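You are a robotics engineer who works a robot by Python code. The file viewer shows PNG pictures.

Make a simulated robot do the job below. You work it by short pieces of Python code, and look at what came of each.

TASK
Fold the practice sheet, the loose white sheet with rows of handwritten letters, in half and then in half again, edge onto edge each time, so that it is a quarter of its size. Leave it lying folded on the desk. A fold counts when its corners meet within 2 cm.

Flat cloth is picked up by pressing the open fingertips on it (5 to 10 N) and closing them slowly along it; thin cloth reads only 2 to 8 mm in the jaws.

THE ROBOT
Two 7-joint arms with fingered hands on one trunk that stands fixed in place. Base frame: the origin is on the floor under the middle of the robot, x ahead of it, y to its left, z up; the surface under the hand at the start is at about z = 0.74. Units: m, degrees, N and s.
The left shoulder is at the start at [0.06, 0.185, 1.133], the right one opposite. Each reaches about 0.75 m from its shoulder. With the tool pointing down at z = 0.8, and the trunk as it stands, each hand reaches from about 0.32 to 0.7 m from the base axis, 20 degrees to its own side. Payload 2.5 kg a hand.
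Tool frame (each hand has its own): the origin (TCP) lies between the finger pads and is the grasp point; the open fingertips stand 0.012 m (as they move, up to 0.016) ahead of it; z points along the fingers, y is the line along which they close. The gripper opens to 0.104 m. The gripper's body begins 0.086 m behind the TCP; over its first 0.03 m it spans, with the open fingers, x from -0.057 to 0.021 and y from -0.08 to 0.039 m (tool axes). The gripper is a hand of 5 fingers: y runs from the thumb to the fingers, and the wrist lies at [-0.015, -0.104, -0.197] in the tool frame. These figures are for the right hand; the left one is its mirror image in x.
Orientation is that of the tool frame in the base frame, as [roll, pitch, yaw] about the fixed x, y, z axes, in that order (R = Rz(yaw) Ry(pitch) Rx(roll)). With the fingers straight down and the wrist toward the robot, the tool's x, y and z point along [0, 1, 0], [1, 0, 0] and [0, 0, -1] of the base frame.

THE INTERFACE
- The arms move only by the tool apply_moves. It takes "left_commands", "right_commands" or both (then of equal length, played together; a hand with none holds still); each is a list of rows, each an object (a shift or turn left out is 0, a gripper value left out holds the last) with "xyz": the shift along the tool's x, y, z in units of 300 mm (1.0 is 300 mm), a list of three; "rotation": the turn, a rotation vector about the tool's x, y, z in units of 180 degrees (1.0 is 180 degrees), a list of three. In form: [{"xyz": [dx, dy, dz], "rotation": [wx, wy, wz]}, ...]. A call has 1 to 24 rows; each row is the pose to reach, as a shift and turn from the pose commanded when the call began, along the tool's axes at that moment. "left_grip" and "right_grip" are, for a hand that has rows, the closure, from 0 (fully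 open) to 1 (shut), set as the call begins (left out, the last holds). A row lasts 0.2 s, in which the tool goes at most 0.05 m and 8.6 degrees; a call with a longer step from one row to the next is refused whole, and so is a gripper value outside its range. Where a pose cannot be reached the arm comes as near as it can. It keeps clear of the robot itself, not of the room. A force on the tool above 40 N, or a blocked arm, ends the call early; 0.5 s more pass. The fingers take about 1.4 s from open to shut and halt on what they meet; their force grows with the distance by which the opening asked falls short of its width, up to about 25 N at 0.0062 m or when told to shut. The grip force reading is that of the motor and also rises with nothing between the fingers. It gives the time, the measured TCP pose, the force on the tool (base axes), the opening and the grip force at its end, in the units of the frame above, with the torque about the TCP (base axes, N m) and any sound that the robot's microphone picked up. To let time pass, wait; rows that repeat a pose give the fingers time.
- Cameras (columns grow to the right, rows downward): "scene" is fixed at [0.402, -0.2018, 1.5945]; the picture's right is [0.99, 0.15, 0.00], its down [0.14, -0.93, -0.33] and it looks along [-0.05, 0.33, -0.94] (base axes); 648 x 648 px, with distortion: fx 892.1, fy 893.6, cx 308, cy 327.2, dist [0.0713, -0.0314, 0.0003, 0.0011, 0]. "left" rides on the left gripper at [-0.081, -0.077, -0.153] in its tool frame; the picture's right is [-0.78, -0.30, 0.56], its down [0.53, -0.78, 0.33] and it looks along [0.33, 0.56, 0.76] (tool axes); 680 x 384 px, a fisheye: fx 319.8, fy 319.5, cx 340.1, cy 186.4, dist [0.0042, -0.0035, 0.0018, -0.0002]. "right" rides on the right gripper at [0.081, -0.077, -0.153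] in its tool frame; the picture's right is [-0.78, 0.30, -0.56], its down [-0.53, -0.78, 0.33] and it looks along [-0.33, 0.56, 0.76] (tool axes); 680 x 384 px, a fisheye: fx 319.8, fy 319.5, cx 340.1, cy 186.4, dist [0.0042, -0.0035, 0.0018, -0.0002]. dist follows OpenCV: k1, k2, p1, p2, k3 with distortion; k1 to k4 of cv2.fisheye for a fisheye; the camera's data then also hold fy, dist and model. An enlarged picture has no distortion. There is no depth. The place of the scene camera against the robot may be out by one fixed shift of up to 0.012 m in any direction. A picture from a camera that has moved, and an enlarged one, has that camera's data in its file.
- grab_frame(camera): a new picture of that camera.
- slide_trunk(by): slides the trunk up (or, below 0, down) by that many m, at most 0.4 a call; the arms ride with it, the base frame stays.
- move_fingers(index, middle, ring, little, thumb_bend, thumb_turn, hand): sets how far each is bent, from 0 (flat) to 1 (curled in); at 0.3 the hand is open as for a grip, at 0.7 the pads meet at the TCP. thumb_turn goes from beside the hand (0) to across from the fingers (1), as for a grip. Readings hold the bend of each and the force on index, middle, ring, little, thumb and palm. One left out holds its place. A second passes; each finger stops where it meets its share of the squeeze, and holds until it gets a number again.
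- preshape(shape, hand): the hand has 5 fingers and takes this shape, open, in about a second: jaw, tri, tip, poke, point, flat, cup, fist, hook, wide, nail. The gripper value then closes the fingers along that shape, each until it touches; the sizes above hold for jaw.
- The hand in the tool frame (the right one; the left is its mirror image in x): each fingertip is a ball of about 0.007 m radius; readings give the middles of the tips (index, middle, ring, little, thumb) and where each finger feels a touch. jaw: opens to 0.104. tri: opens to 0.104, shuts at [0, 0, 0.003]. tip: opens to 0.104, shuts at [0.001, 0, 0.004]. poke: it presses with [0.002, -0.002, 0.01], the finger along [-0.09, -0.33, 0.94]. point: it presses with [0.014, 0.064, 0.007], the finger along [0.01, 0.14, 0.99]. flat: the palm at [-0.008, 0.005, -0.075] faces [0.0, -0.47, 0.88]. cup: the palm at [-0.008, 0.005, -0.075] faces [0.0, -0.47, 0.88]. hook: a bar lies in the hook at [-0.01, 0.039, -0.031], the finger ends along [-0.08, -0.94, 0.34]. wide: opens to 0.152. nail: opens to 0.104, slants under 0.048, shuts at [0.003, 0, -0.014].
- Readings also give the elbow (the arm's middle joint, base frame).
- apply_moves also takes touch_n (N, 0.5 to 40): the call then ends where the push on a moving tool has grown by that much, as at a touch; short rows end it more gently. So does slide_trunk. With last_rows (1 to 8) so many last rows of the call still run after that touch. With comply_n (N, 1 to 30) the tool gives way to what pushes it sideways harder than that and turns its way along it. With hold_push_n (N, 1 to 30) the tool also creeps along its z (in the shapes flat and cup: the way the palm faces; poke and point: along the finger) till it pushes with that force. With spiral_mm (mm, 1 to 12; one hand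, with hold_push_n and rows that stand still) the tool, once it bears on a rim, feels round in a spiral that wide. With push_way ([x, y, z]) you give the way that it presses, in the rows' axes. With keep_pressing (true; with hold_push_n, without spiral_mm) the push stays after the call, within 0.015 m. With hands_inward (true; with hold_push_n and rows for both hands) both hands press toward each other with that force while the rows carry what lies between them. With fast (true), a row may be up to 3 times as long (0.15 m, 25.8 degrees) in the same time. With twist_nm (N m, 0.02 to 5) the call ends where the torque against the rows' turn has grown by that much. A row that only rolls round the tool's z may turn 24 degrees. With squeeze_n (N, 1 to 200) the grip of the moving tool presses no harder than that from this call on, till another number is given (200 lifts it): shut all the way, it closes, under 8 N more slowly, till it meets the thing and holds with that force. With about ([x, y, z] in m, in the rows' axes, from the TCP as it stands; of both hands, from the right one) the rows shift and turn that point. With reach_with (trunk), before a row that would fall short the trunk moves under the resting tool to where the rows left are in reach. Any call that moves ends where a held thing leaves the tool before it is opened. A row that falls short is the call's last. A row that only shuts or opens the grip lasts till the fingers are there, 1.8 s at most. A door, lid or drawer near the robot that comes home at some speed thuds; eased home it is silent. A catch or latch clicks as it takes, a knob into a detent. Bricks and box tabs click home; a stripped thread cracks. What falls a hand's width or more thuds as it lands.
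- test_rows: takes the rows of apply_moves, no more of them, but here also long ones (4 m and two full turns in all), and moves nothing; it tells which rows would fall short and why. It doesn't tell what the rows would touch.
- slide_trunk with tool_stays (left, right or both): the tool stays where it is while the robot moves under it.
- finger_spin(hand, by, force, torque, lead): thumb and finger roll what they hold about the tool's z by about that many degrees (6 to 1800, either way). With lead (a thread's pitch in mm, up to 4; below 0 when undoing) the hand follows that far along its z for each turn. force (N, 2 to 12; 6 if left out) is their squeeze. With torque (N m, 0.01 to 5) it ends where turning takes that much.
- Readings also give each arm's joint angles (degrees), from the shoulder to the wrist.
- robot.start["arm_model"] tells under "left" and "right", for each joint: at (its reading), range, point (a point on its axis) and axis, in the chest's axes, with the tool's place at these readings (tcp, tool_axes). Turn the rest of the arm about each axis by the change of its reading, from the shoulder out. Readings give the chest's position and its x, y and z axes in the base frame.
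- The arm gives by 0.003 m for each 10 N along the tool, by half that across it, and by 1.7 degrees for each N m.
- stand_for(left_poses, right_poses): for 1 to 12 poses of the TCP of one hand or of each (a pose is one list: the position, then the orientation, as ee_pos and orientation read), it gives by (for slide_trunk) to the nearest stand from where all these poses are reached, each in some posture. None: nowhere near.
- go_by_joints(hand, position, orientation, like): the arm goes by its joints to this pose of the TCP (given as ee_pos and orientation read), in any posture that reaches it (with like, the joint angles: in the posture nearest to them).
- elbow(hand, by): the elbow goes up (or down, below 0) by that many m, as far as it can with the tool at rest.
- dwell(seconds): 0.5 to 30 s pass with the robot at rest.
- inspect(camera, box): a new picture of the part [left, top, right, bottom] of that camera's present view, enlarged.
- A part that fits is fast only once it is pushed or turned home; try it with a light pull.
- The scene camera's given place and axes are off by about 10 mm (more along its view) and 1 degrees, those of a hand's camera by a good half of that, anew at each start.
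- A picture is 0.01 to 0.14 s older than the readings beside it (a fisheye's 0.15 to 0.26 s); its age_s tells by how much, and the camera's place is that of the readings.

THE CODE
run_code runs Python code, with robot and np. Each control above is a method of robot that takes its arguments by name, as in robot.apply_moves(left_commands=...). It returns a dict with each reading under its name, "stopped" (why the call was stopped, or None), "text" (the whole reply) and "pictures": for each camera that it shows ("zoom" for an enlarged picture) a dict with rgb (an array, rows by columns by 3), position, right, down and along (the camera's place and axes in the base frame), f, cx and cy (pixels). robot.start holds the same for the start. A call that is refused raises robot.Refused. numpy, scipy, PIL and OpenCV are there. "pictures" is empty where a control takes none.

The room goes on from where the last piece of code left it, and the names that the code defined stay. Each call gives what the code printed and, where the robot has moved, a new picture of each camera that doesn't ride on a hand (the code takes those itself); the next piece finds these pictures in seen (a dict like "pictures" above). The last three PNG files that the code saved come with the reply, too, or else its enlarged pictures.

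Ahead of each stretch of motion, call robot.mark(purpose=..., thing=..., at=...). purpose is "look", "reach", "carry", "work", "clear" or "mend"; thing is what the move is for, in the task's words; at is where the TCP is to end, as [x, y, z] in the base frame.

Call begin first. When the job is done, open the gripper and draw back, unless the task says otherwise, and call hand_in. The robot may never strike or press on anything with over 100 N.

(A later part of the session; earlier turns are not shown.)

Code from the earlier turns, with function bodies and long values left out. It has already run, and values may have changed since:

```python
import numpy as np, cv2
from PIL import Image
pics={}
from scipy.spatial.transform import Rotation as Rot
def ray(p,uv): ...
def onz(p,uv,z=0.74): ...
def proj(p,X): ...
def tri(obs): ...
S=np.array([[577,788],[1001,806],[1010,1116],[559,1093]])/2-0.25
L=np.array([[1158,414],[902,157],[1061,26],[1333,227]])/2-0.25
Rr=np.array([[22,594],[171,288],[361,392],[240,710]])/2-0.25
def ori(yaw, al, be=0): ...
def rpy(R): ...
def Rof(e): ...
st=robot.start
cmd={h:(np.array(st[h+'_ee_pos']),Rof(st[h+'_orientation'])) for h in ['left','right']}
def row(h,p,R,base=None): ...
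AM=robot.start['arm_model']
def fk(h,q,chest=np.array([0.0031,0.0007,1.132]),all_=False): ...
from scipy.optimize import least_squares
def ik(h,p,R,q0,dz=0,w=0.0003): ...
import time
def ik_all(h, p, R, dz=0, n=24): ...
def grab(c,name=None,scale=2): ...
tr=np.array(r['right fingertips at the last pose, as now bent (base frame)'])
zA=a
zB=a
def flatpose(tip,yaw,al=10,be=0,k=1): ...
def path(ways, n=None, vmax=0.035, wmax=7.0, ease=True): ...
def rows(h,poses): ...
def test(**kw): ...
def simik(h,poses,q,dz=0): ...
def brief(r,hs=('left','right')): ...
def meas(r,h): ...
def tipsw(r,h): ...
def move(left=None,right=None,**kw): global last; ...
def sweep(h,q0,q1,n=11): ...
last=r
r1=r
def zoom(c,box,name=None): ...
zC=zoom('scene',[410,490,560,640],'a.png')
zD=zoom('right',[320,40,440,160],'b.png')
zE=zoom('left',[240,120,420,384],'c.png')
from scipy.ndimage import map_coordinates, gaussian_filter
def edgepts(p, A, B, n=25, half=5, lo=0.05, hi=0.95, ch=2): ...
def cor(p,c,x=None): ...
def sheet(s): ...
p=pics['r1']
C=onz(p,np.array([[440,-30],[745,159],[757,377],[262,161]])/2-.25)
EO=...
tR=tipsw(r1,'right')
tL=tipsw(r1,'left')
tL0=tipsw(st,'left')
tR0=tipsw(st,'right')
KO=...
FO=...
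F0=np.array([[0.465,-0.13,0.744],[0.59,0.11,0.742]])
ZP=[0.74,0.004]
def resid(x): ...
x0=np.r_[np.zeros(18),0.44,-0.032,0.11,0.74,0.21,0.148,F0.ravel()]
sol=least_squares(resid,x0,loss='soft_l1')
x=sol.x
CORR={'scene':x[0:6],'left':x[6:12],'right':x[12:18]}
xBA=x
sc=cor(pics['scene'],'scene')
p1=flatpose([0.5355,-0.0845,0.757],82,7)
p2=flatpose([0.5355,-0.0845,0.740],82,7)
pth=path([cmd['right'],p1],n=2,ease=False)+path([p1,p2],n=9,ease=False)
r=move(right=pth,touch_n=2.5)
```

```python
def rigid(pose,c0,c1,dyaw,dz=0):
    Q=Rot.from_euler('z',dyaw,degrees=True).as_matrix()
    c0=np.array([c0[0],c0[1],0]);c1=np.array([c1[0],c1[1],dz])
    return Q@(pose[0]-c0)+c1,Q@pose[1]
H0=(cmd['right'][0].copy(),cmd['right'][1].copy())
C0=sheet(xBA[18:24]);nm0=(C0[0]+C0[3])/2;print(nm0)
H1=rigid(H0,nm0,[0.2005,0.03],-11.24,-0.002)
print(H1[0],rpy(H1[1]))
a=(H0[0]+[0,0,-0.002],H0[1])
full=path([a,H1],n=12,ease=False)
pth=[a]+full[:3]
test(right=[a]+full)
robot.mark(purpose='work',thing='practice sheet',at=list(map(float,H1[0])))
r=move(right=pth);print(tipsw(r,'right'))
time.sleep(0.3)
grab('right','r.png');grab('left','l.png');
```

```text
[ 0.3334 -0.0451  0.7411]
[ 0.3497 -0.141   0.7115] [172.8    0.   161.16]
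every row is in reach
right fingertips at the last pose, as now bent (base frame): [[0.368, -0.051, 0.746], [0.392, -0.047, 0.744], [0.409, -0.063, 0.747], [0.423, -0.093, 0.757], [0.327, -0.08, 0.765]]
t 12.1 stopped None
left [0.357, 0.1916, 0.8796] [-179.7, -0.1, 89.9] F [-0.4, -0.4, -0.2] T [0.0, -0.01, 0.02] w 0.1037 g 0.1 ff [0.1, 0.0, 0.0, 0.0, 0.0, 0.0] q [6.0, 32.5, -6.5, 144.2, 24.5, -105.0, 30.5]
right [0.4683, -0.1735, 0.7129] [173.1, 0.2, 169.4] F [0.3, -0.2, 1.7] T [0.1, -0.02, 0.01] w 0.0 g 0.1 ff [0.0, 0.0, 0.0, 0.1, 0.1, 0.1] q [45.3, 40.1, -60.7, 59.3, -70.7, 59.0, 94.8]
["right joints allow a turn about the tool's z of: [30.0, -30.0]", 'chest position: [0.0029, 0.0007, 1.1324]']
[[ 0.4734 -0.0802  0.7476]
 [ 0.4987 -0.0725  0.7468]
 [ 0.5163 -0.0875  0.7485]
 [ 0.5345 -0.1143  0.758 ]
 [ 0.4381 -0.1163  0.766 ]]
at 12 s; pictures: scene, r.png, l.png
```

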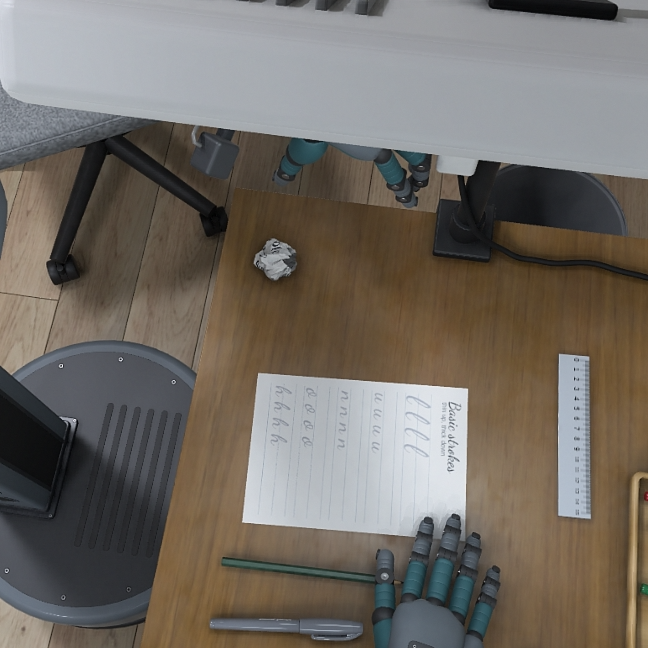

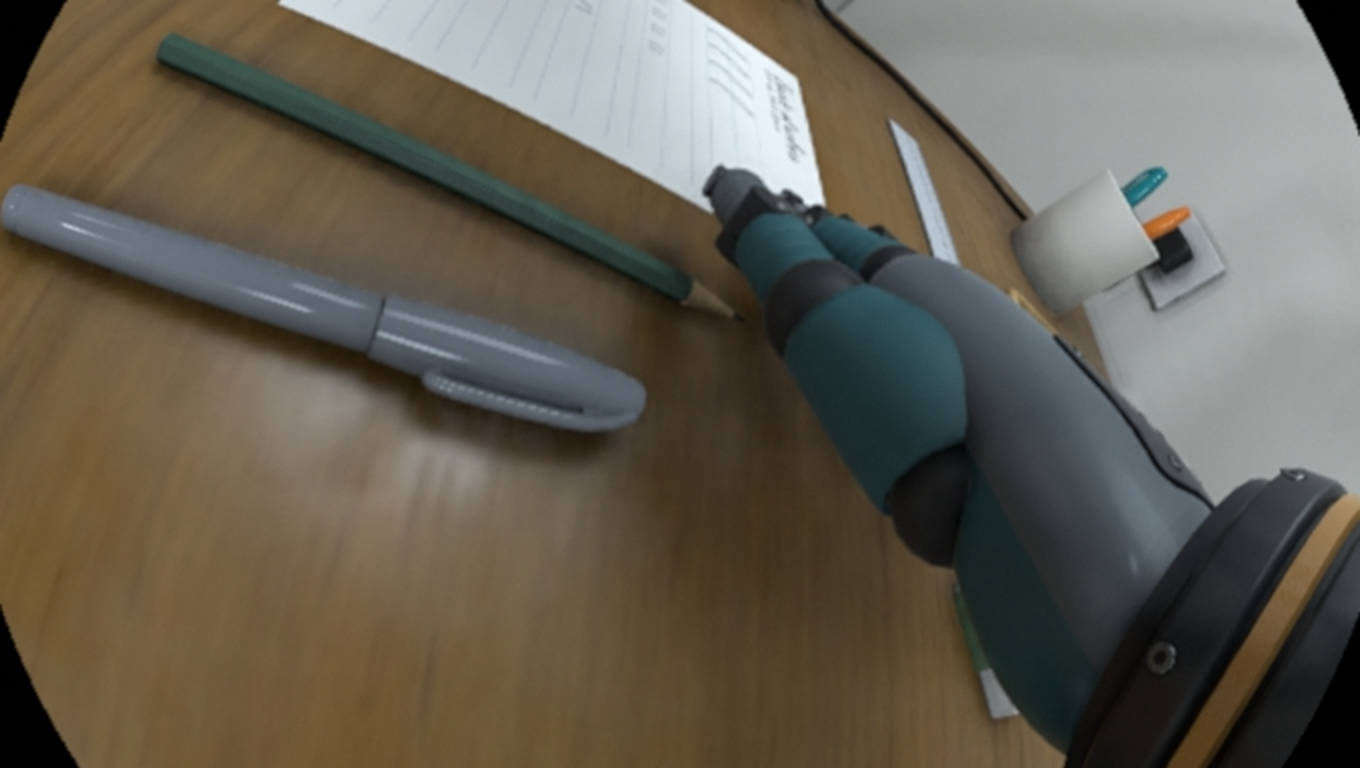

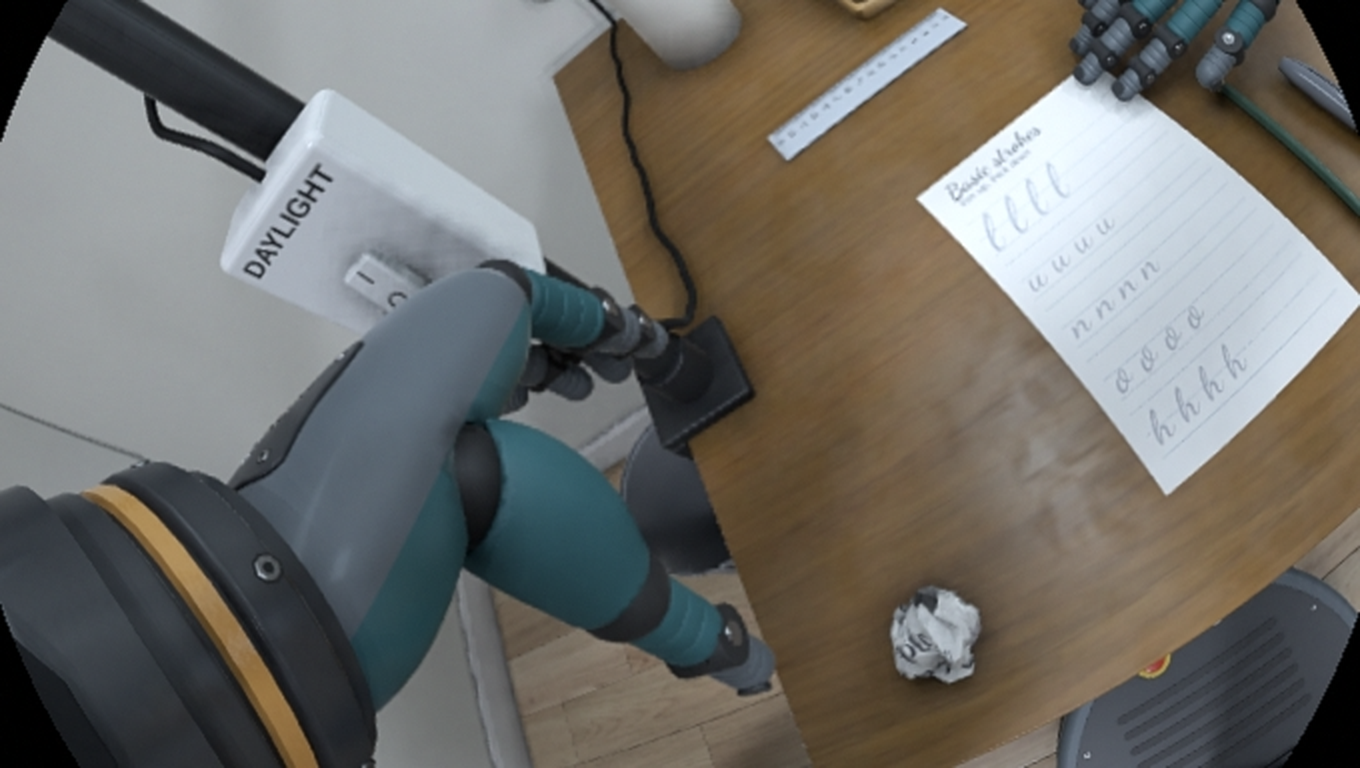

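```python
cmd['left']=meas(last,'left')
PRE=(np.array([0.165,0.036,0.748]),ori(-12,60))
lp=path([cmd['left'],(np.array([0.335,0.125,0.83]),ori(-10,25)),(np.array([0.235,0.065,0.805]),ori(-14,48)),PRE],n=14)
rp=path([cmd['right'],H1],n=11);rp=rp+[rp[-1]]*3
test(left=lp,right=rp)
q=simik('left',lp,np.array(last['left_joint angles']))
PIN=(np.array([0.214,0.029,0.745]),ori(-12,60))
test(left=lp+[PIN,(np.array([0.24,0.027,0.81]),ori(-10,35)),(np.array([0.30,0.022,0.84]),ori(-8,5)),(np.array([0.37,0.015,0.80]),ori(-5,-20)),(np.array([0.395,0.013,0.755]),ori(-5,-30))])
```

```text
left hand would fall short: row 1, 2, 3, 4, 5, 6, 7, 8, 9, 10, 11, 12, 13, 14 (row 1: joint 4 at its end (1 is at the shoulder); short by 0.009 m and 3.0 degrees; no clear posture reaches the last pose from here; it does with the tool turned by [-7.0, -9.0, -9.0] degrees about the base axes; with reach_with the robot looks for a place from which the rows are in reach)
left fingertips at the last pose, as now bent (base frame): [[0.195, 0.024, 0.798], [0.2, 0.04, 0.798], [0.2, 0.058, 0.801], [0.186, 0.076, 0.808], [0.138, 0.042, 0.697]]
right fingertips at the last pose, as now bent (base frame): [[0.371, -0.05, 0.747], [0.396, -0.047, 0.745], [0.413, -0.063, 0.747], [0.427, -0.093, 0.757], [0.331, -0.08, 0.765]]
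[0.356 0.182 0.871] [  3.  32.  -9. 144.  21. -99.  30.] 3.5 0.7 [0.09 0.33 0.9 ]
[0.355 0.172 0.862] [ -2.  32. -11. 144.  17. -91.  29.] 8.5 1.5 [0.07 0.33 0.9 ]
[0.351 0.16  0.853] [ -8.  32. -13. 144.  11. -81.  29.] 13.1 1.6 [0.05 0.32 0.9 ]
[0.346 0.148 0.844] [-17.  31. -15. 144.   2. -68.  29.] 14.7 0.8 [0.01 0.32 0.9 ]
[0.34  0.134 0.835] [-26.  29. -17. 144.  -9. -55.  31.] 9.6 0.8 [-0.03  0.31  0.91]
[0.331 0.12  0.828] [-34.  27. -18. 144. -18. -44.  31.] 0.1 0.0 [-0.06  0.3   0.92]
[0.312 0.104 0.822] [-44.  20. -17. 141. -29. -27.  33.] 0.1 0.1 [-0.11  0.27  0.94]
[0.284 0.089 0.817] [-56.   9. -14. 137. -36.  -6.  29.] 0.1 0.1 [-0.15  0.22  0.97]
[0.255 0.074 0.811] [-64.  -1. -11. 130. -35.  15.  22.] 0.1 0.1 [-0.17  0.18  0.99]
[0.231 0.063 0.803] [-66.  -2. -12. 123. -21.  27.   6.] 0.7 0.1 [-0.18  0.17  1.  ]
[0.211 0.054 0.792] [-66.  -2. -13. 115. -15.  38.  -1.] 0.2 0.0 [-0.18  0.17  1.  ]
[0.194 0.046 0.777] [-65.  -4. -13. 107. -14.  48.  -3.] 0.0 0.0 [-0.18  0.16  1.  ]
[0.178 0.04  0.762] [-63.  -5. -13.  98. -14.  56.  -5.] 0.0 0.0 [-0.17  0.16  0.99]
[0.165 0.036 0.748] [-60.  -6. -12.  89. -13.  64.  -7.] 0.0 0.0 [-0.16  0.15  0.98]
left hand would fall short: row 1, 2, 3, 4, 5, 6, 7, 8, 9, 10, 11, 12, 13, 14, 15, 16, 17 (row 1: joint 4 at its end (1 is at the shoulder); short by 0.009 m and 3.0 degrees; another posture of the arm reaches the last pose; with reach_with the robot looks for a place from which the rows are in reach)
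left fingertips at the last pose, as now bent (base frame): [[0.443, 0.003, 0.725], [0.445, 0.02, 0.723], [0.449, 0.037, 0.726], [0.457, 0.051, 0.744], [0.343, 0.018, 0.784]]
at 12 s; pictures: scene
```

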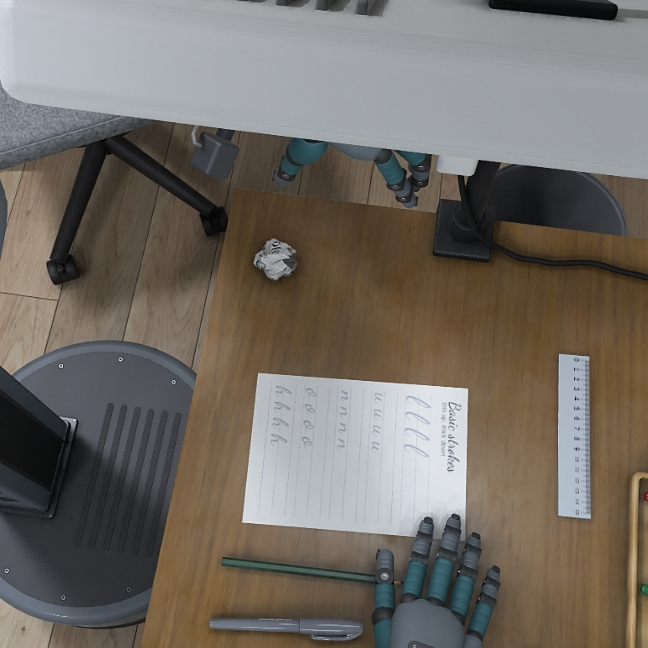

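```python
def tshort(**kw):
    r=robot.test_rows(**{h+'_commands':rows(h,v) for h,v in kw.items()});return r['text'].split('\n')[0]
def W(x,y,z,yaw,al,be=0): return (np.array([x,y,z]),ori(yaw,al,be))
for yaw,al in [(-15,55),(-20,55),(-25,55),(-20,50),(-25,60)]:
    d=np.array([np.cos(np.radians(yaw)),np.sin(np.radians(yaw)),0])
    pin=np.array([0.214,0.03,0.745]);pre=pin-0.035*d
    lp=path([cmd['left'],W(0.365,0.14,0.83,-8,8),W(0.31,0.07,0.80,-18,30),W(0.21,0.045,0.79,yaw,al-8),(pre,ori(yaw,al))],n=16)
    ext=path([lp[-1],(pin,ori(yaw,al))],n=1)+path([(pin,ori(yaw,al)),W(0.245,0.026,0.80,yaw*.8,30),W(0.31,0.02,0.825,-12,0),W(0.37,0.01,0.795,-10,-20),W(0.39,0.005,0.755,-10,-30)],n=7)
    print(yaw,al,tshort(left=lp+ext))
```

```text
-15 55 left hand would fall short: row 20, 21, 22, 23, 24 (row 20: the arm would meet the robot's body; short by 0.01 m and 4.0 degrees; another posture of the arm reaches the last pose; with reach_with the robot looks for a place from which the rows are in reach)
-20 55 left hand would fall short: row 20, 21, 22, 23, 24 (row 20: the arm would meet the robot's body; short by 0.01 m and 4.0 degrees; another posture of the arm reaches the last pose; with reach_with the robot looks for a place from which the rows are in reach)
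-25 55 left hand would fall short: row 20, 21, 22, 23, 24 (row 20: the arm would meet the robot's body; short by 0.009 m and 4.0 degrees; another posture of the arm reaches the last pose; with reach_with the robot looks for a place from which the rows are in reach)
-20 50 left hand would fall short: row 20, 21, 22, 23, 24 (row 20: the arm would meet the robot's body; short by 0.027 m and 11.0 degrees; another posture of the arm reaches the last pose; with reach_with the robot looks for a place from which the rows are in reach)
-25 60 left hand would fall short: row 21, 22, 23, 24 (row 21: the arm would meet the robot's body; short by 0.038 m and 17.0 degrees; another posture of the arm reaches the last pose; with reach_with the robot looks for a place from which the rows are in reach)
at 12 s; pictures: scene
```

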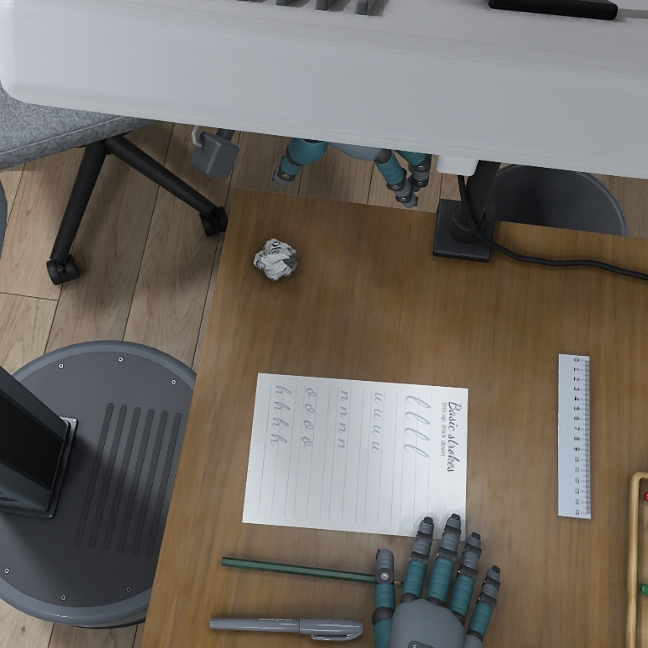

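```python
def carry(yaw,al,y0,prof,dz=0):
    d=np.array([np.cos(np.radians(yaw)),np.sin(np.radians(yaw)),0]);pin=np.array([0.214,y0,0.745-dz])
    return [(pin,ori(yaw,al))]+[(pin+d*s+[0,0,h],ori(yaw,a)) for s,h,a in prof]
profs={'nat':[(0.03,0.055,30),(0.095,0.08,0),(0.155,0.05,-20),(0.178,0.01,-30)],
       'late':[(0.03,0.05,45),(0.095,0.075,22),(0.155,0.05,-10),(0.178,0.01,-30)]}
for nm,prof in profs.items():
  for yaw,y0,dz in [(-10,0.03,0),(-20,0.05,0),(-10,0.03,0.06),(-10,0.03,0.1),(-5,0.03,0.1),(-10,0.03,0.15)]:
    al=55
    c=carry(yaw,al,y0,prof,dz)
    pre=(c[0][0]-0.03*np.array([np.cos(np.radians(yaw)),np.sin(np.radians(yaw)),0]),c[0][1])
    lp=path([cmd['left'],W(0.365,0.14,0.83-dz,-8,8),W(0.31,0.07,0.80-dz,-18,30),W(0.21,y0+0.015,0.79-dz,yaw-5,al-8),pre],n=12)
    print(nm,yaw,y0,dz,tshort(left=lp+[c[0]]+path(c,n=11))[:170])
```

```text
nat -10 0.03 0 left hand would fall short: row 12, 18, 19, 20, 21, 22, 23, 24 (row 12: the arm would meet the robot's body; short by 0.011 m and 2.0 degrees; another posture of the arm 
nat -20 0.05 0 left hand would fall short: row 18, 19, 20, 21, 22, 23, 24 (row 18: the arm would meet the robot's body; short by 0.015 m and 7.0 degrees; another posture of the arm reac
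nat -10 0.03 0.06 left hand would fall short: row 12, 22, 23, 24 (row 12: the arm would meet the robot's body; short by 0.017 m and 3.0 degrees; another posture of the arm reaches the last
nat -10 0.03 0.1 left hand would fall short: row 12, 22, 23, 24 (row 12: the arm would meet the robot's body; short by 0.011 m and 2.0 degrees; another posture of the arm reaches the last
nat -5 0.03 0.1 left hand would fall short: row 12 (row 12: the arm would meet the robot's body; short by 0.032 m and 5.0 degrees; another posture of the arm reaches the last pose; with 
nat -10 0.03 0.15 left hand would fall short: row 12, 22, 23, 24 (row 12: the arm would meet the robot's body; short by 0.01 m and 2.0 degrees; another posture of the arm reaches the last 
late -10 0.03 0 left hand would fall short: row 12, 18, 19, 20, 21, 22, 23, 24 (row 12: the arm would meet the robot's body; short by 0.011 m and 2.0 degrees; another posture of the arm 
late -20 0.05 0 left hand would fall short: row 18, 19, 20, 21, 22, 23, 24 (row 18: the arm would meet the robot's body; short by 0.022 m and 10.0 degrees; another posture of the arm rea
late -10 0.03 0.06 left hand would fall short: row 12, 22, 23, 24 (row 12: the arm would meet the robot's body; short by 0.017 m and 3.0 degrees; another posture of the arm reaches the last
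late -10 0.03 0.1 left hand would fall short: row 12, 22, 23, 24 (row 12: the arm would meet the robot's body; short by 0.011 m and 2.0 degrees; another posture of the arm reaches the last
late -5 0.03 0.1 left hand would fall short: row 12 (row 12: the arm would meet the robot's body; short by 0.032 m and 5.0 degrees; another posture of the arm reaches the last pose; with 
late -10 0.03 0.15 left hand would fall short: row 12, 22, 23, 24 (row 12: the arm would meet the robot's body; short by 0.01 m and 2.0 degrees; another posture of the arm reaches the last
at 12 s; pictures: scene
```

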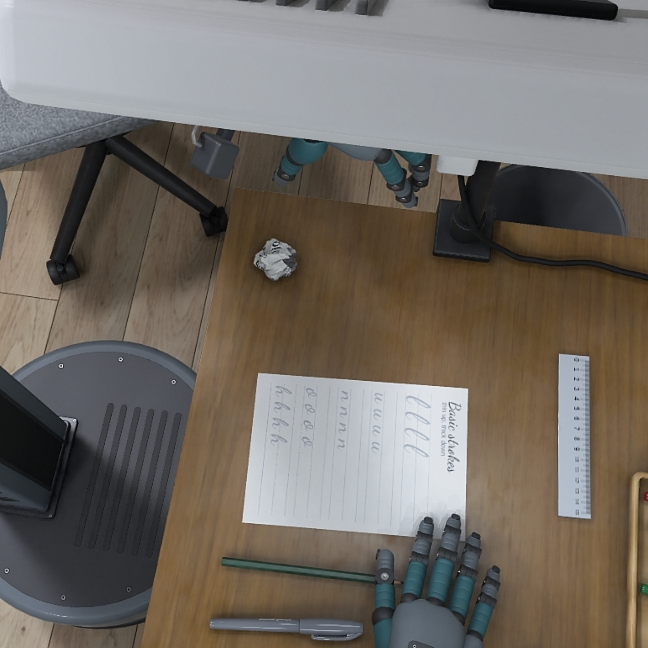

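```python
H1=rigid(H0,nm0,[0.2005,0.04],-21.24,-0.002)
PRE0=W(0.20,0.047,0.795,-18,52)
lp=path([cmd['left'],W(0.362,0.14,0.835,-8,8),W(0.30,0.075,0.805,-18,32),PRE0],n=13)
rp=path([cmd['right'],H1],n=13)
t=tshort(left=lp,right=rp);print(t)
if t.startswith('every'):
    robot.mark(purpose='work',thing='practice sheet',at=list(map(float,H1[0])))
    r=move(left=lp,right=rp,left_grip=0.55);print(tipsw(r,'right'));print(tipsw(r,'left'))
    time.sleep(0.3)
    pics['r2']=grab('right','r.png');pics['l2']=grab('left','l.png');pics['s2']=grab('scene');r2=r
```

```text
every row is in reach
t 15.4 stopped None
left [0.2005, 0.0488, 0.7951] [128.0, 0.2, 71.9] F [0.4, 0.0, -0.1] T [0.01, -0.03, 0.02] w 0.0463 g 0.1 ff [0.1, 0.1, 0.0, 0.0, 0.1, 0.0] q [-66.3, 4.2, -15.0, 116.2, -12.8, 37.7, -2.0]
right [0.32, -0.1536, 0.7146] [172.2, -0.2, 150.9] F [0.3, 1.2, 3.6] T [0.23, -0.15, -0.04] w 0.0 g 0.1 ff [0.0, 0.0, 0.0, 0.0, 0.0, 0.0] q [23.9, 67.8, -68.8, 111.1, -102.1, 19.6, 145.9]
["left joints allow a turn about the tool's z of: [90.0, -20.0]", "right joints allow a turn about the tool's z of: [0.0, 0.0]", 'chest position: [0.0011, -0.0013, 1.1345]']
[[ 0.355  -0.0673  0.7524]
 [ 0.3795 -0.0698  0.7475]
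 [ 0.3928 -0.0879  0.7514]
 [ 0.4014 -0.1193  0.7604]
 [ 0.3094 -0.0907  0.7688]]
[[0.2193 0.0362 0.8165]
 [0.225  0.0524 0.8166]
 [0.2273 0.0685 0.8198]
 [0.2229 0.0856 0.8286]
 [0.1845 0.0547 0.7687]]
at 15 s; pictures: scene, r.png, l.png
```

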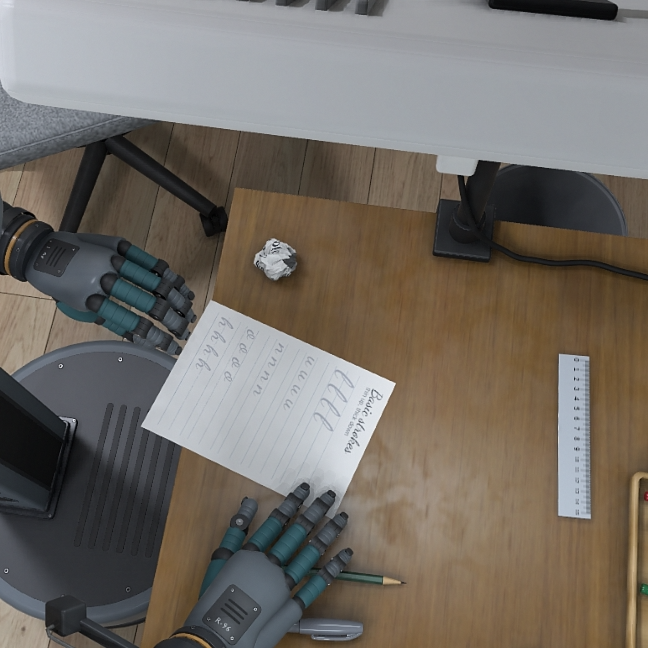

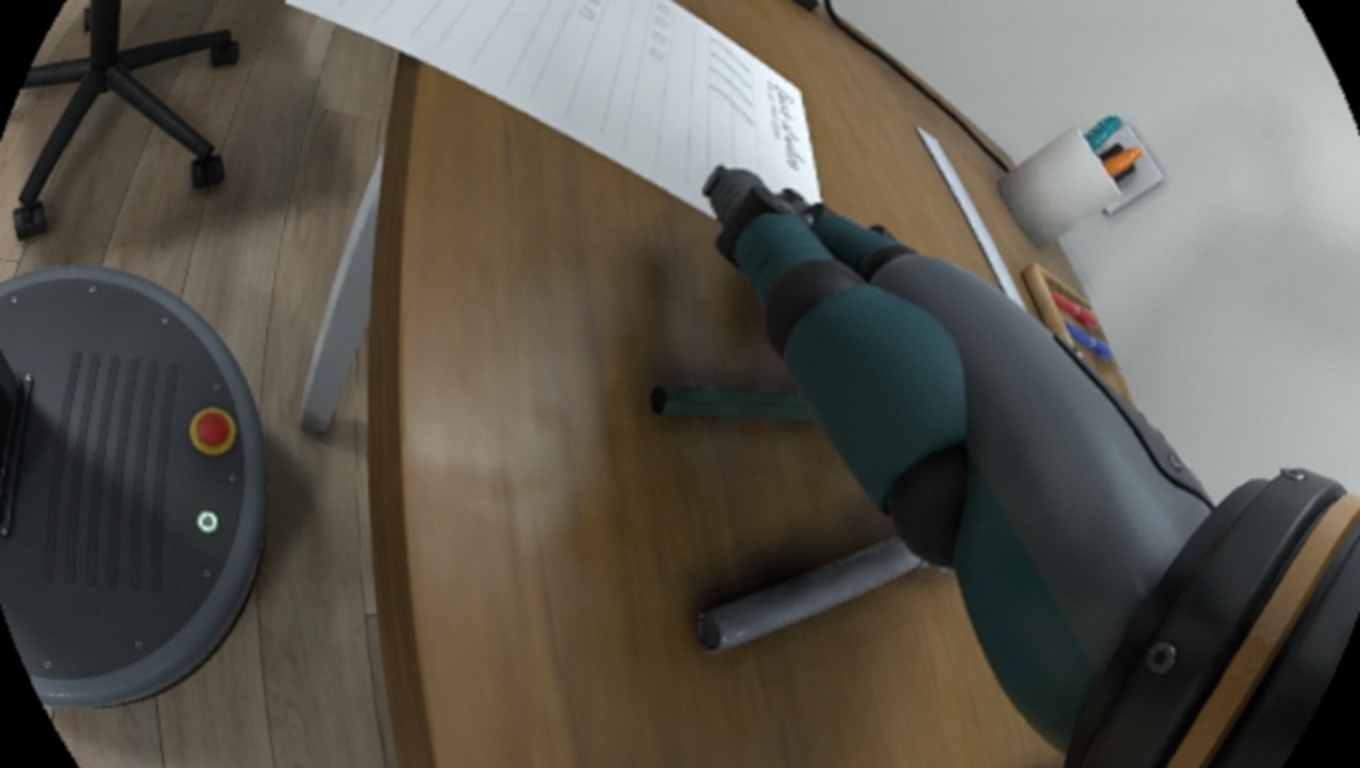

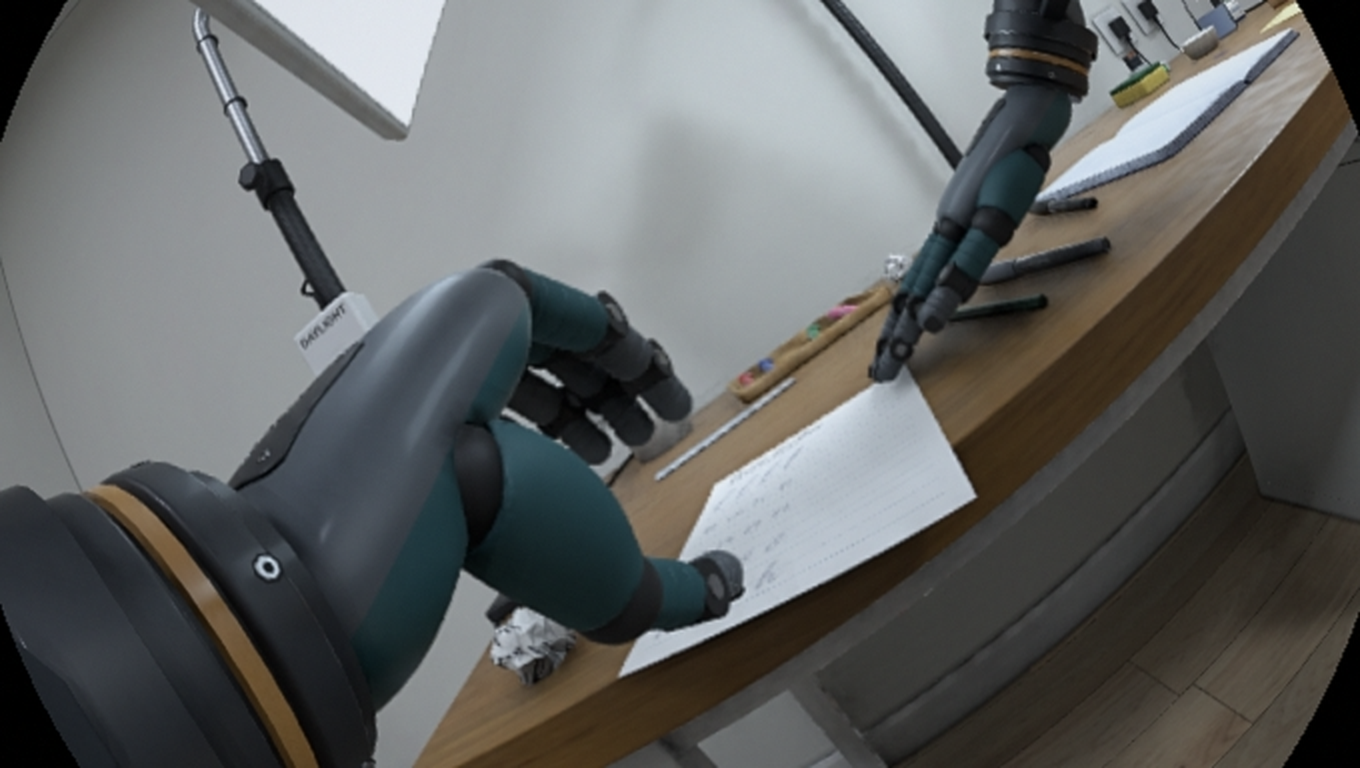

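```python
s2=cor(pics['s2'],'scene');l2=cor(pics['l2'],'left');rr2=cor(pics['r2'],'right')
Sx=np.array([[212,300],[395,383],[333,521],[141,426]],float)
Lx=np.array([[618,678],[714,484],[906,366],[976,497]])/2-.25
for i in range(4): print(tri([(s2,Sx[i]),(l2,Lx[i])]))
print(tri([(s2,Sx[3]),(l2,Lx[3]),(rr2,np.array([286,2])/2)]))
print(onz(s2,Sx,0.7405))
def fitsheet(p,C,z=0.7405,half=4,rng=None):
    L_=[]
    for i in range(4):
        lo,hi=(0.05,0.95) if rng is None else rng[i]
        e=onz(p,edgepts(p,C[i],C[(i+1)%4],half=half,lo=lo,hi=hi),z)[:,:2]
        for _ in range(3):
            m=e.mean(0);d=np.linalg.svd(e-m)[2][0];n=np.array([-d[1],d[0]]);res=(e-m)@n
            e=e[np.abs(res)<max(0.0004,2*np.median(np.abs(res)))]
        L_.append((n,m@n))
    return np.array([np.r_[np.linalg.solve([L_[i-1][0],L_[i][0]],[L_[i-1][1],L_[i][1]]),z] for i in range(4)])
C2=fitsheet(s2,onz(s2,Sx,0.7405),rng=[(.05,.95),(.05,.7),(.3,.95),(.05,.6)]);print(C2,np.linalg.norm(C2-np.roll(C2,1,0),axis=1),np.degrees(np.arctan2(*(C2[1]-C2[0])[[1,0]])))
# lamp
for uv in [(203,12),(265,180),(330,95+200)]:
    d=ray(l2,np.array(uv)/2)[0];t=(0.484-l2['position'][0])/d[0];print('pole',l2['position']+t*d)
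d=ray(l2,np.array([408,128])/2)[0]
n=np.cross(ray(s2,[100,110])[0],ray(s2,[600,174])[0]);t=((s2['position']-l2['position'])@n)/(d@n);print('edge corner',l2['position']+t*d)
d=ray(l2,np.array([444,2])/2)[0];t=((s2['position']-l2['position'])@n)/(d@n);print('edge pt',l2['position']+t*d)
a=zoom('left',[290,150,520,380],'a.png')
a=zoom('scene',[110,230,290,410],'b.png')
```

```text
(array([0.2308, 0.1161, 0.738 ]), [np.float64(0.0007817634197970652), np.float64(0.0007817634197971154)])
(array([0.4297, 0.0552, 0.7408]), [np.float64(0.00023245044004938155), np.float64(0.0002324504400493444)])
(array([ 0.3881, -0.0881,  0.7388]), [np.float64(0.0002334996916557851), np.float64(0.000233499691655787)])
(array([ 0.1867, -0.0262,  0.7376]), [np.float64(0.0009376748094289065), np.float64(0.0009376748094289289)])
(array([ 0.1866, -0.0263,  0.7374]), [np.float64(0.0010274248944156406), np.float64(0.0008670987105260428), np.float64(0.0002509047542581478)])
[[ 0.231   0.116   0.7405]
 [ 0.4297  0.0555  0.7405]
 [ 0.3882 -0.0881  0.7405]
 [ 0.1877 -0.0259  0.7405]]
[[ 0.2285  0.1167  0.7405]
 [ 0.4303  0.0557  0.7405]
 [ 0.3875 -0.0863  0.7405]
 [ 0.187  -0.0259  0.7405]] [0.1485 0.2108 0.1483 0.2094] -16.80567359825337
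pole [0.484  0.2216 1.4114]
pole [0.484  0.2351 1.1685]
pole [0.484  0.2319 1.0343]
edge corner [0.4743 0.0968 1.1036]
edge pt [0.5418 0.0116 1.2408]
at 15 s; pictures: a.png, b.png
```

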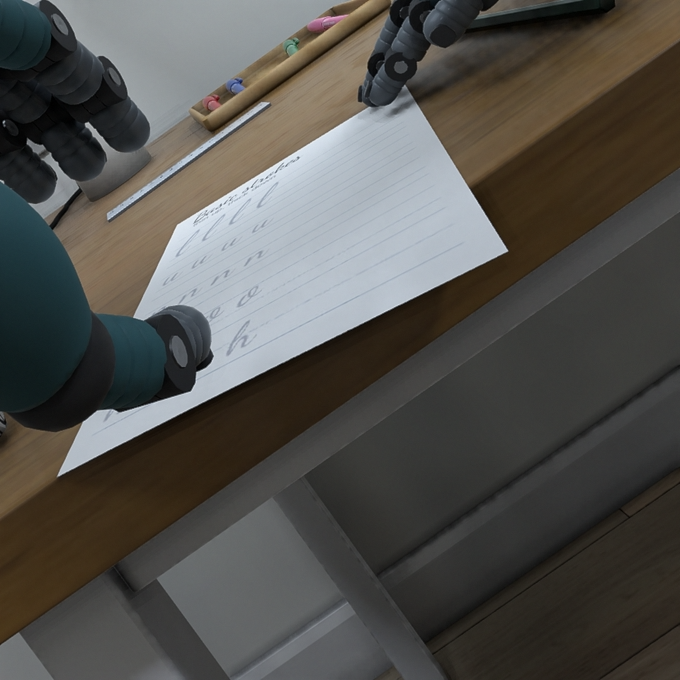

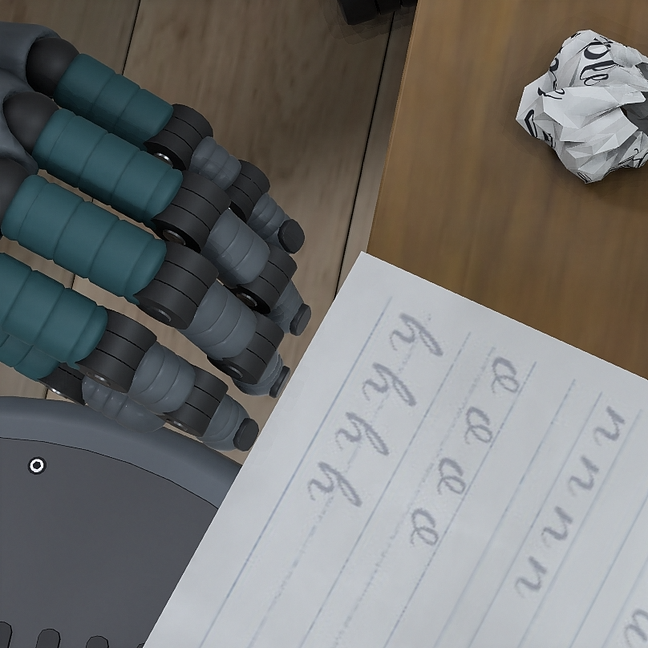

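```python
qR=np.array(last['right_joint angles']);qL=np.array(last['left_joint angles'])
print(last['right_elbow'],last['left_elbow'])
q=qR
for dz in [0,0.02,0.04,0.06,0.08]:
    q,e,ea,pts=ik('right',cmd['right'][0],cmd['right'][1],q,dz,w=0.001);print(dz,np.round(q),round(e*1000,1),round(ea,1),np.round(pts[3],2))
u=(C2[1]-C2[0]+C2[2]-C2[3]);u/=np.linalg.norm(u);v=np.array([-u[1],u[0],0]);nm=(C2[0]+C2[3])/2;print(u,nm)
def SP(s,h,al,t=0,yaw=-17,be=0): return (np.array([nm[0],nm[1],0.74])+u*s+v*t+[0,0,h],ori(yaw,al,be))
for dz in [0,0.04,0.06,0.08]:
    ways=[SP(0.012,0.004,55),SP(0.04,0.055,32),SP(0.105,0.085,0),SP(0.165,0.055,-20),SP(0.19,0.015,-30)]
    ways=[(p-[0,0,dz],R) for p,R in ways]
    pre=SP(-0.008,0.004-dz,55)
    print(dz,tshort(left=path([cmd['left'],pre],n=4)+[ways[0]]+path(ways,n=14),right=path([cmd['right'],(cmd['right'][0]-[0,0,dz+1e-4],cmd['right'][1])],n=4)+[(cmd['right'][0]-[0,0,dz],cmd['right'][1])]*15)[:400])
```

```text
[0.1146, -0.4261, 1.028] [-0.1808, 0.2002, 1.0047]
0 [  24.   68.  -69.  111. -103.   20.  146.] 0.0 0.0 [ 0.11 -0.43  1.03]
0.02 [  23.   66.  -70.  107. -100.   18.  142.] 0.1 0.0 [ 0.12 -0.42  1.04]
0.04 [ 22.  63. -71. 103. -96.  16. 136.] 0.1 0.1 [ 0.12 -0.42  1.04]
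0.06 [ 20.  60. -71.  98. -91.  16. 128.] 0.1 0.1 [ 0.12 -0.41  1.05]
0.08 [ 18.  56. -68.  93. -85.  16. 119.] 0.1 0.1 [ 0.12 -0.4   1.06]
[ 0.9574 -0.2887  0.    ] [0.2077 0.0454 0.7405]
0 left hand would fall short: row 11, 12, 13, 14, 15, 16, 17, 18, 19 (row 11: the arm would meet the robot's body; short by 0.009 m and 4.0 degrees; another posture of the arm reaches the last pose; with reach_with the robot looks for a place from which the rows are in reach)
0.04 left hand would fall short: row 15, 16, 17, 18, 19 (row 15: joint 5, 7 at its end (1 is at the shoulder); short by 0.011 m and 4.0 degrees; another posture of the arm reaches the last pose; with reach_with the robot looks for a place from which the rows are in reach)
0.06 left hand would fall short: row 15, 16, 17, 18, 19 (row 15: joint 5, 7 at its end (1 is at the shoulder); short by 0.011 m and 4.0 degrees; another posture of the arm reaches the last pose; with reach_with the robot looks for a place from which the rows are in reach)
0.08 left hand would fall short: row 15, 16, 17, 18, 19 (row 15: joint 5, 7 at its end (1 is at the shoulder); short by 0.011 m and 4.0 degrees; another posture of the arm reaches the last pose; with reach_with the robot looks for a place from which the rows are in reach)
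at 15 s; pictures: scene
```

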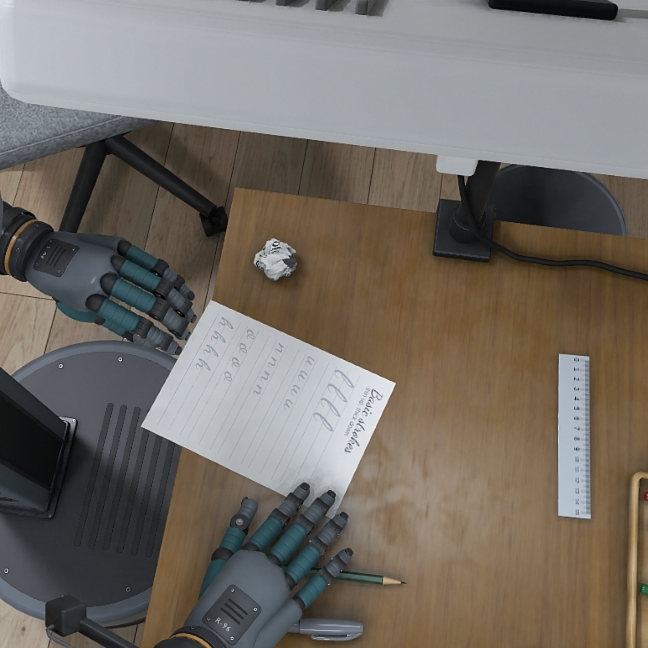

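```python
def swivel_solutions(h,p,R,dz,phis):
    # elbow on its circle; returns joint angles for both wrist branches
    ch=np.array([0.0031,0.0007,1.132+dz]);P0,R0_,pts=fk(h,np.array(AM[h]['at']),ch,True)
    sh=pts[1];wt=R0_.T@(pts[5]-P0);wr=p+R@wt
    L1=np.linalg.norm(pts[3]-sh);L2=np.linalg.norm(pts[5]-pts[3]);d=np.linalg.norm(wr-sh);n=(wr-sh)/d
    a=(L1**2-L2**2+d*d)/(2*d);rr=np.sqrt(max(L1**2-a*a,0))
    out=np.array([0,1.,0])*(1 if h=='left' else -1);e1=out-n*(out@n);e1/=np.linalg.norm(e1);e2=np.cross(n,e1)
    return wr,[sh+a*n+rr*(np.cos(np.radians(f))*e1+np.sin(np.radians(f))*e2) for f in phis]
def ikel(h,p,R,el,q0,dz):
    ch=np.array([0.0031,0.0007,1.132+dz])
    def f(q):
        P,RT,pts=fk(h,q,ch,True)
        return np.r_[(P-p)*10,Rot.from_matrix(RT@R.T).as_rotvec()*2,(pts[3]-el)*1,(q-q0)*1e-5]
    return least_squares(f,q0,max_nfev=40).x
ways=[SP(0.012,0.004,55),SP(0.04,0.055,32),SP(0.105,0.085,0),SP(0.165,0.055,-20),SP(0.19,0.015,-30)]
pp=[ways[0]]+path(ways,n=12)
for phi in [-85,-60,-30]:
    print('phi',phi);q=qL.copy()
    for p,R in pp:
        wr,els=swivel_solutions('left',p,R,0.06,[phi,-phi])
        el=els[0] if swivel_solutions('left',pp[0][0],pp[0][1],0.06,[phi])[1][0][0]<0.03 else els[1]
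        q=ikel('left',p,R,el,q,0.06);print('  ',np.round(wr,2),np.round(el,2),np.round(q))
```

```text
phi -85
   [0.01 0.12 0.77] [-0.12  0.17  0.99] [-45.  -4.  -9.  80. -16.  55.   0.]
   [0.02 0.12 0.81] [-0.13  0.17  1.  ] [-50.  -4. -10.  92. -18.  43.   2.]
   [0.03 0.11 0.85] [-0.15  0.16  1.02] [-55.  -4. -12. 104. -22.  29.   5.]
   [0.05 0.11 0.88] [-0.15  0.16  1.03] [-57.  -4. -14. 115. -33.  13.  15.]
   [0.08 0.1  0.92] [-0.15  0.16  1.02] [-56.  -5. -17. 124.  22.  -7. -41.]
   [0.11 0.09 0.96] [-0.14  0.15  1.01] [-51.  -6. -21. 130. -11. -26. -11.]
   [0.15 0.08 0.99] [-0.1   0.14  0.98] [-41.  -7. -25. 133. -17. -47.  -6.]
   [0.19 0.07 1.01] [-0.05  0.14  0.95] [-28.  -9. -27. 132. -19. -68.  -2.]
   [0.24 0.05 1.03] [0.01 0.13 0.93] [-15. -10. -28. 126. -17. -83.   0.]
   [0.28 0.04 1.03] [0.06 0.12 0.93] [ -3. -12. -26. 115. -15. -91.   2.]
   [0.33 0.02 1.02] [0.11 0.12 0.94] [  6. -13. -24. 103. -12. -95.   4.]
   [0.37 0.01 1.  ] [0.14 0.11 0.95] [ 14. -15. -21.  89. -10. -95.   5.]
   [0.4  0.   0.98] [0.17 0.1  0.96] [ 20. -17. -19.  74.  -9. -92.   5.]
phi -60
   [0.01 0.12 0.77] [-0.1   0.23  0.98] [-40.  11. -29.  80.  14.  55. -20.]
   [0.02 0.12 0.81] [-0.11  0.24  0.99] [-45.  13. -29.  92.  19.  43. -25.]
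   [0.03 0.11 0.85] [-0.12  0.24  1.  ] [-48.  14. -29. 104.  29.  30. -36.]
   [0.05 0.11 0.88] [-0.13  0.25  1.01] [-49.  15. -30. 115.  58.  19. -65.]
   [0.08 0.1  0.92] [-0.12  0.25  1.  ] [-47.  15. -31. 124. -68. -20.  60.]
   [0.11 0.09 0.96] [-0.1   0.24  0.98] [-40.  14. -34. 130. -38. -36.  31.]
   [0.15 0.08 0.99] [-0.06  0.23  0.95] [-29.  12. -37. 133. -26. -56.  22.]
   [0.19 0.07 1.01] [0.   0.22 0.93] [-16.  10. -39. 132. -17. -75.  21.]
   [0.24 0.05 1.03] [0.06 0.21 0.92] [ -3.   8. -40. 126.  -9. -88.  23.]
   [0.28 0.04 1.03] [0.11 0.2  0.93] [  8.   6. -40. 115.  -1. -94.  24.]
   [0.33 0.02 1.02] [0.15 0.19 0.94] [ 16.   3. -39. 103.   5. -96.  24.]
   [0.37 0.01 1.  ] [0.18 0.17 0.95] [ 22.  -0. -39.  89.   9. -95.  23.]
   [0.4  0.   0.98] [0.2  0.16 0.96] [ 27.  -4. -38.  74.  11. -92.  21.]
phi -30
   [0.01 0.12 0.77] [-0.04  0.28  0.96] [-27.  25. -57.  80.  47.  65. -39.]
   [0.02 0.12 0.81] [-0.05  0.3   0.97] [-30.  28. -56.  92.  55.  57. -48.]
   [0.03 0.11 0.85] [-0.05  0.31  0.98] [-31.  31. -55. 104.  67.  49. -61.]
   [0.05 0.11 0.88] [-0.05  0.32  0.98] [-31.  33. -54. 115.  86.  44. -80.]
   [0.08 0.1  0.92] [-0.04  0.32  0.98] [ -28.   34.  -55.  124.  110.   46. -102.]
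   [0.11 0.09 0.96] [-0.01  0.32  0.97] [ -20.   33.  -56.  130.  133.   55. -120.]
   [0.15 0.08 0.99] [0.04 0.31 0.95] [  -8.   30.  -58.  133.  151.   69. -129.]
   [0.19 0.07 1.01] [0.09 0.3  0.95] [   6.   28.  -60.  132.  168.   82. -131.]
   [0.24 0.05 1.03] [0.15 0.28 0.96] [  18.   25.  -61.  126.  183.   90. -130.]
   [0.28 0.04 1.03] [0.19 0.27 0.97] [  27.   21.  -62.  115.  196.   91. -130.]
   [0.33 0.02 1.02] [0.21 0.25 0.98] [  34.   17.  -62.  103.  205.   90. -133.]
   [0.37 0.01 1.  ] [0.23 0.23 0.99] [  38.   13.  -62.   89.  211.   88. -137.]
   [0.4  0.   0.98] [0.24 0.2  0.99] [  41.    7.  -63.   74.  214.   84. -142.]
at 15 s; pictures: none, as the robot has not moved
```

```python
for dz in [0.04,0.07]:
  for be,dy in [(0,-8),(0,8),(8,0),(-8,0),(15,0),(-15,0),(8,-8),(-8,8)]:
    ways=[SP(0.012,0.004,55),SP(0.04,0.055,32,0,-17+dy,be),SP(0.105,0.085,0,0,-17+dy/2,be/2),SP(0.165,0.055,-20),SP(0.19,0.015,-30)]
    ways=[(p-[0,0,dz],R) for p,R in ways]
    pre=SP(-0.008,0.004-dz,55)
    print(dz,be,dy,tshort(left=path([cmd['left'],pre],n=4)+[ways[0]]+path(ways,n=14),right=path([cmd['right'],(cmd['right'][0]-[0,0,dz+1e-4],cmd['right'][1])],n=4)+[(cmd['right'][0]-[0,0,dz],cmd['right'][1])]*15)[:160])
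```

```text
0.04 0 -8 every row is in reach
0.04 0 8 left hand would fall short: row 16, 17, 18, 19 (row 16: joint 5, 7 at its end (1 is at the shoulder); short by 0.023 m and 7.0 degrees; another posture of the a
0.04 8 0 left hand would fall short: row 16, 17, 18, 19 (row 16: joint 5, 7 at its end (1 is at the shoulder); short by 0.022 m and 6.0 degrees; another posture of the a
0.04 -8 0 every row is in reach
0.04 15 0 left hand would fall short: row 16, 17, 18, 19 (row 16: joint 5, 7 at its end (1 is at the shoulder); short by 0.012 m and 4.0 degrees; another posture of the a
0.04 -15 0 every row is in reach
0.04 8 -8 left hand would fall short: row 15, 16, 17, 18, 19 (row 15: joint 5, 7 at its end (1 is at the shoulder); short by 0.011 m and 4.0 degrees; another posture of t
0.04 -8 8 left hand would fall short: row 15, 16, 17, 18, 19 (row 15: joint 5, 7 at its end (1 is at the shoulder); short by 0.011 m and 4.0 degrees; another posture of t
0.07 0 -8 every row is in reach
0.07 0 8 left hand would fall short: row 16, 17, 18, 19 (row 16: joint 5, 7 at its end (1 is at the shoulder); short by 0.023 m and 7.0 degrees; another posture of the a
0.07 8 0 left hand would fall short: row 16, 17, 18, 19 (row 16: joint 5, 7 at its end (1 is at the shoulder); short by 0.021 m and 6.0 degrees; another posture of the a
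0.07 -8 0 every row is in reach
0.07 15 0 left hand would fall short: row 16, 17, 18, 19 (row 16: joint 5, 7 at its end (1 is at the shoulder); short by 0.012 m and 4.0 degrees; another posture of the a
0.07 -15 0 every row is in reach
0.07 8 -8 left hand would fall short: row 15, 16, 17, 18, 19 (row 15: joint 5, 7 at its end (1 is at the shoulder); short by 0.011 m and 4.0 degrees; another posture of t
0.07 -8 8 left hand would fall short: row 15, 16, 17, 18, 19 (row 15: joint 5, 7 at its end (1 is at the shoulder); short by 0.021 m and 7.0 degrees; another posture of t
at 15 s; pictures: scene
```

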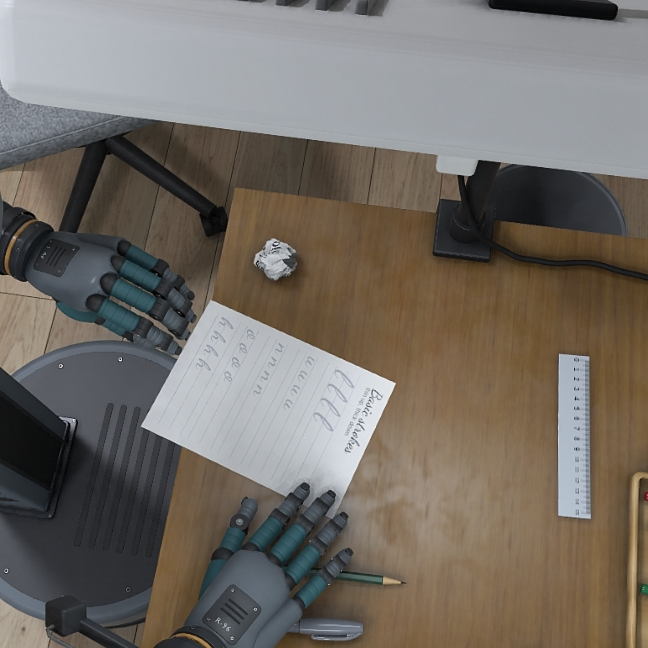

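```python
from scipy.optimize import minimize
import matplotlib; matplotlib.use('Agg')
import matplotlib.pyplot as plt
```

```text
Traceback (most recent call last):
  File "code24", line 3, in <module>
    import matplotlib; matplotlib.use('Agg')
    ^^^^^^^^^^^^^^^^^
ModuleNotFoundError: No module named 'matplotlib'
at 15 s; pictures: none, as the robot has not moved
```

```python
from scipy.optimize import minimize
def elastica(Lh,sp,X,Hh,tang,th0,Lg=0.065,N=36):
    # from the holder (at Lh, heading to -s, angle 0) to the pinch (material sp); th = turning angle
    ds=(Lh-sp)/N
    def geo(th): return Lh-np.r_[0,np.cumsum(np.cos(th))]*ds,np.r_[0,np.cumsum(np.sin(th))]*ds
    def E(th):
        x,z=geo(th);k=np.diff(np.r_[0,th,np.radians(tang)])/ds
        e=0.5*np.sum(k**2)*ds+np.sum(z)*ds/Lg**3+1e8*np.sum(np.minimum(z,0)**2)*0.05+2e7*(x[-1]-X)**2
        if Hh is not None: e+=2e7*(z[-1]-Hh)**2
        return e/100
    th=minimize(E,th0,method='BFGS',options={'maxiter':600}).x
    x,z=geo(th);return th,x,z,np.abs(np.diff(np.r_[0,th,np.radians(tang)])/ds).max()
img=np.full((500,900,3),255,np.uint8)
def dr(x,z,c): cv2.polylines(img,[np.int32(np.stack([50+x*3500,450-z*3500],1))],False,c,1,cv2.LINE_AA)
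th=np.zeros(36)+0.01
for X,al,Hh in [(0.018,55,None),(0.03,45,None),(0.045,32,None),(0.07,15,None),(0.10,0,None),(0.13,-15,None),(0.16,-28,None),(0.18,-35,None),(0.19,-35,0.05),(0.191,-32,0.03),(0.191,-30,0.015)]:
    th,x,z,k=elastica(0.197,0.015,X,Hh,90-al,th);dr(x,z,(0,0,200));print(X,al,round(z[-1],3),'rmin',round(1/k,4),'front',round(x.min(),3))
Image.fromarray(img).save('a.png')
```

```text
0.018 55 0.016 rmin 0.0871 front 0.018
0.03 45 0.046 rmin 0.0826 front 0.03
0.045 32 0.066 rmin 0.0679 front 0.045
0.07 15 0.089 rmin 0.0568 front 0.07
0.1 0 0.106 rmin 0.0496 front 0.097
0.13 -15 0.116 rmin 0.045 front 0.112
0.16 -28 0.121 rmin 0.0415 front 0.125
0.18 -35 0.122 rmin 0.0395 front 0.133
0.19 -35 0.05 rmin 0.0179 front 0.115
0.191 -32 0.03 rmin 0.0151 front 0.114
0.191 -30 0.015 rmin 0.0135 front 0.115
at 15 s; pictures: a.png
```

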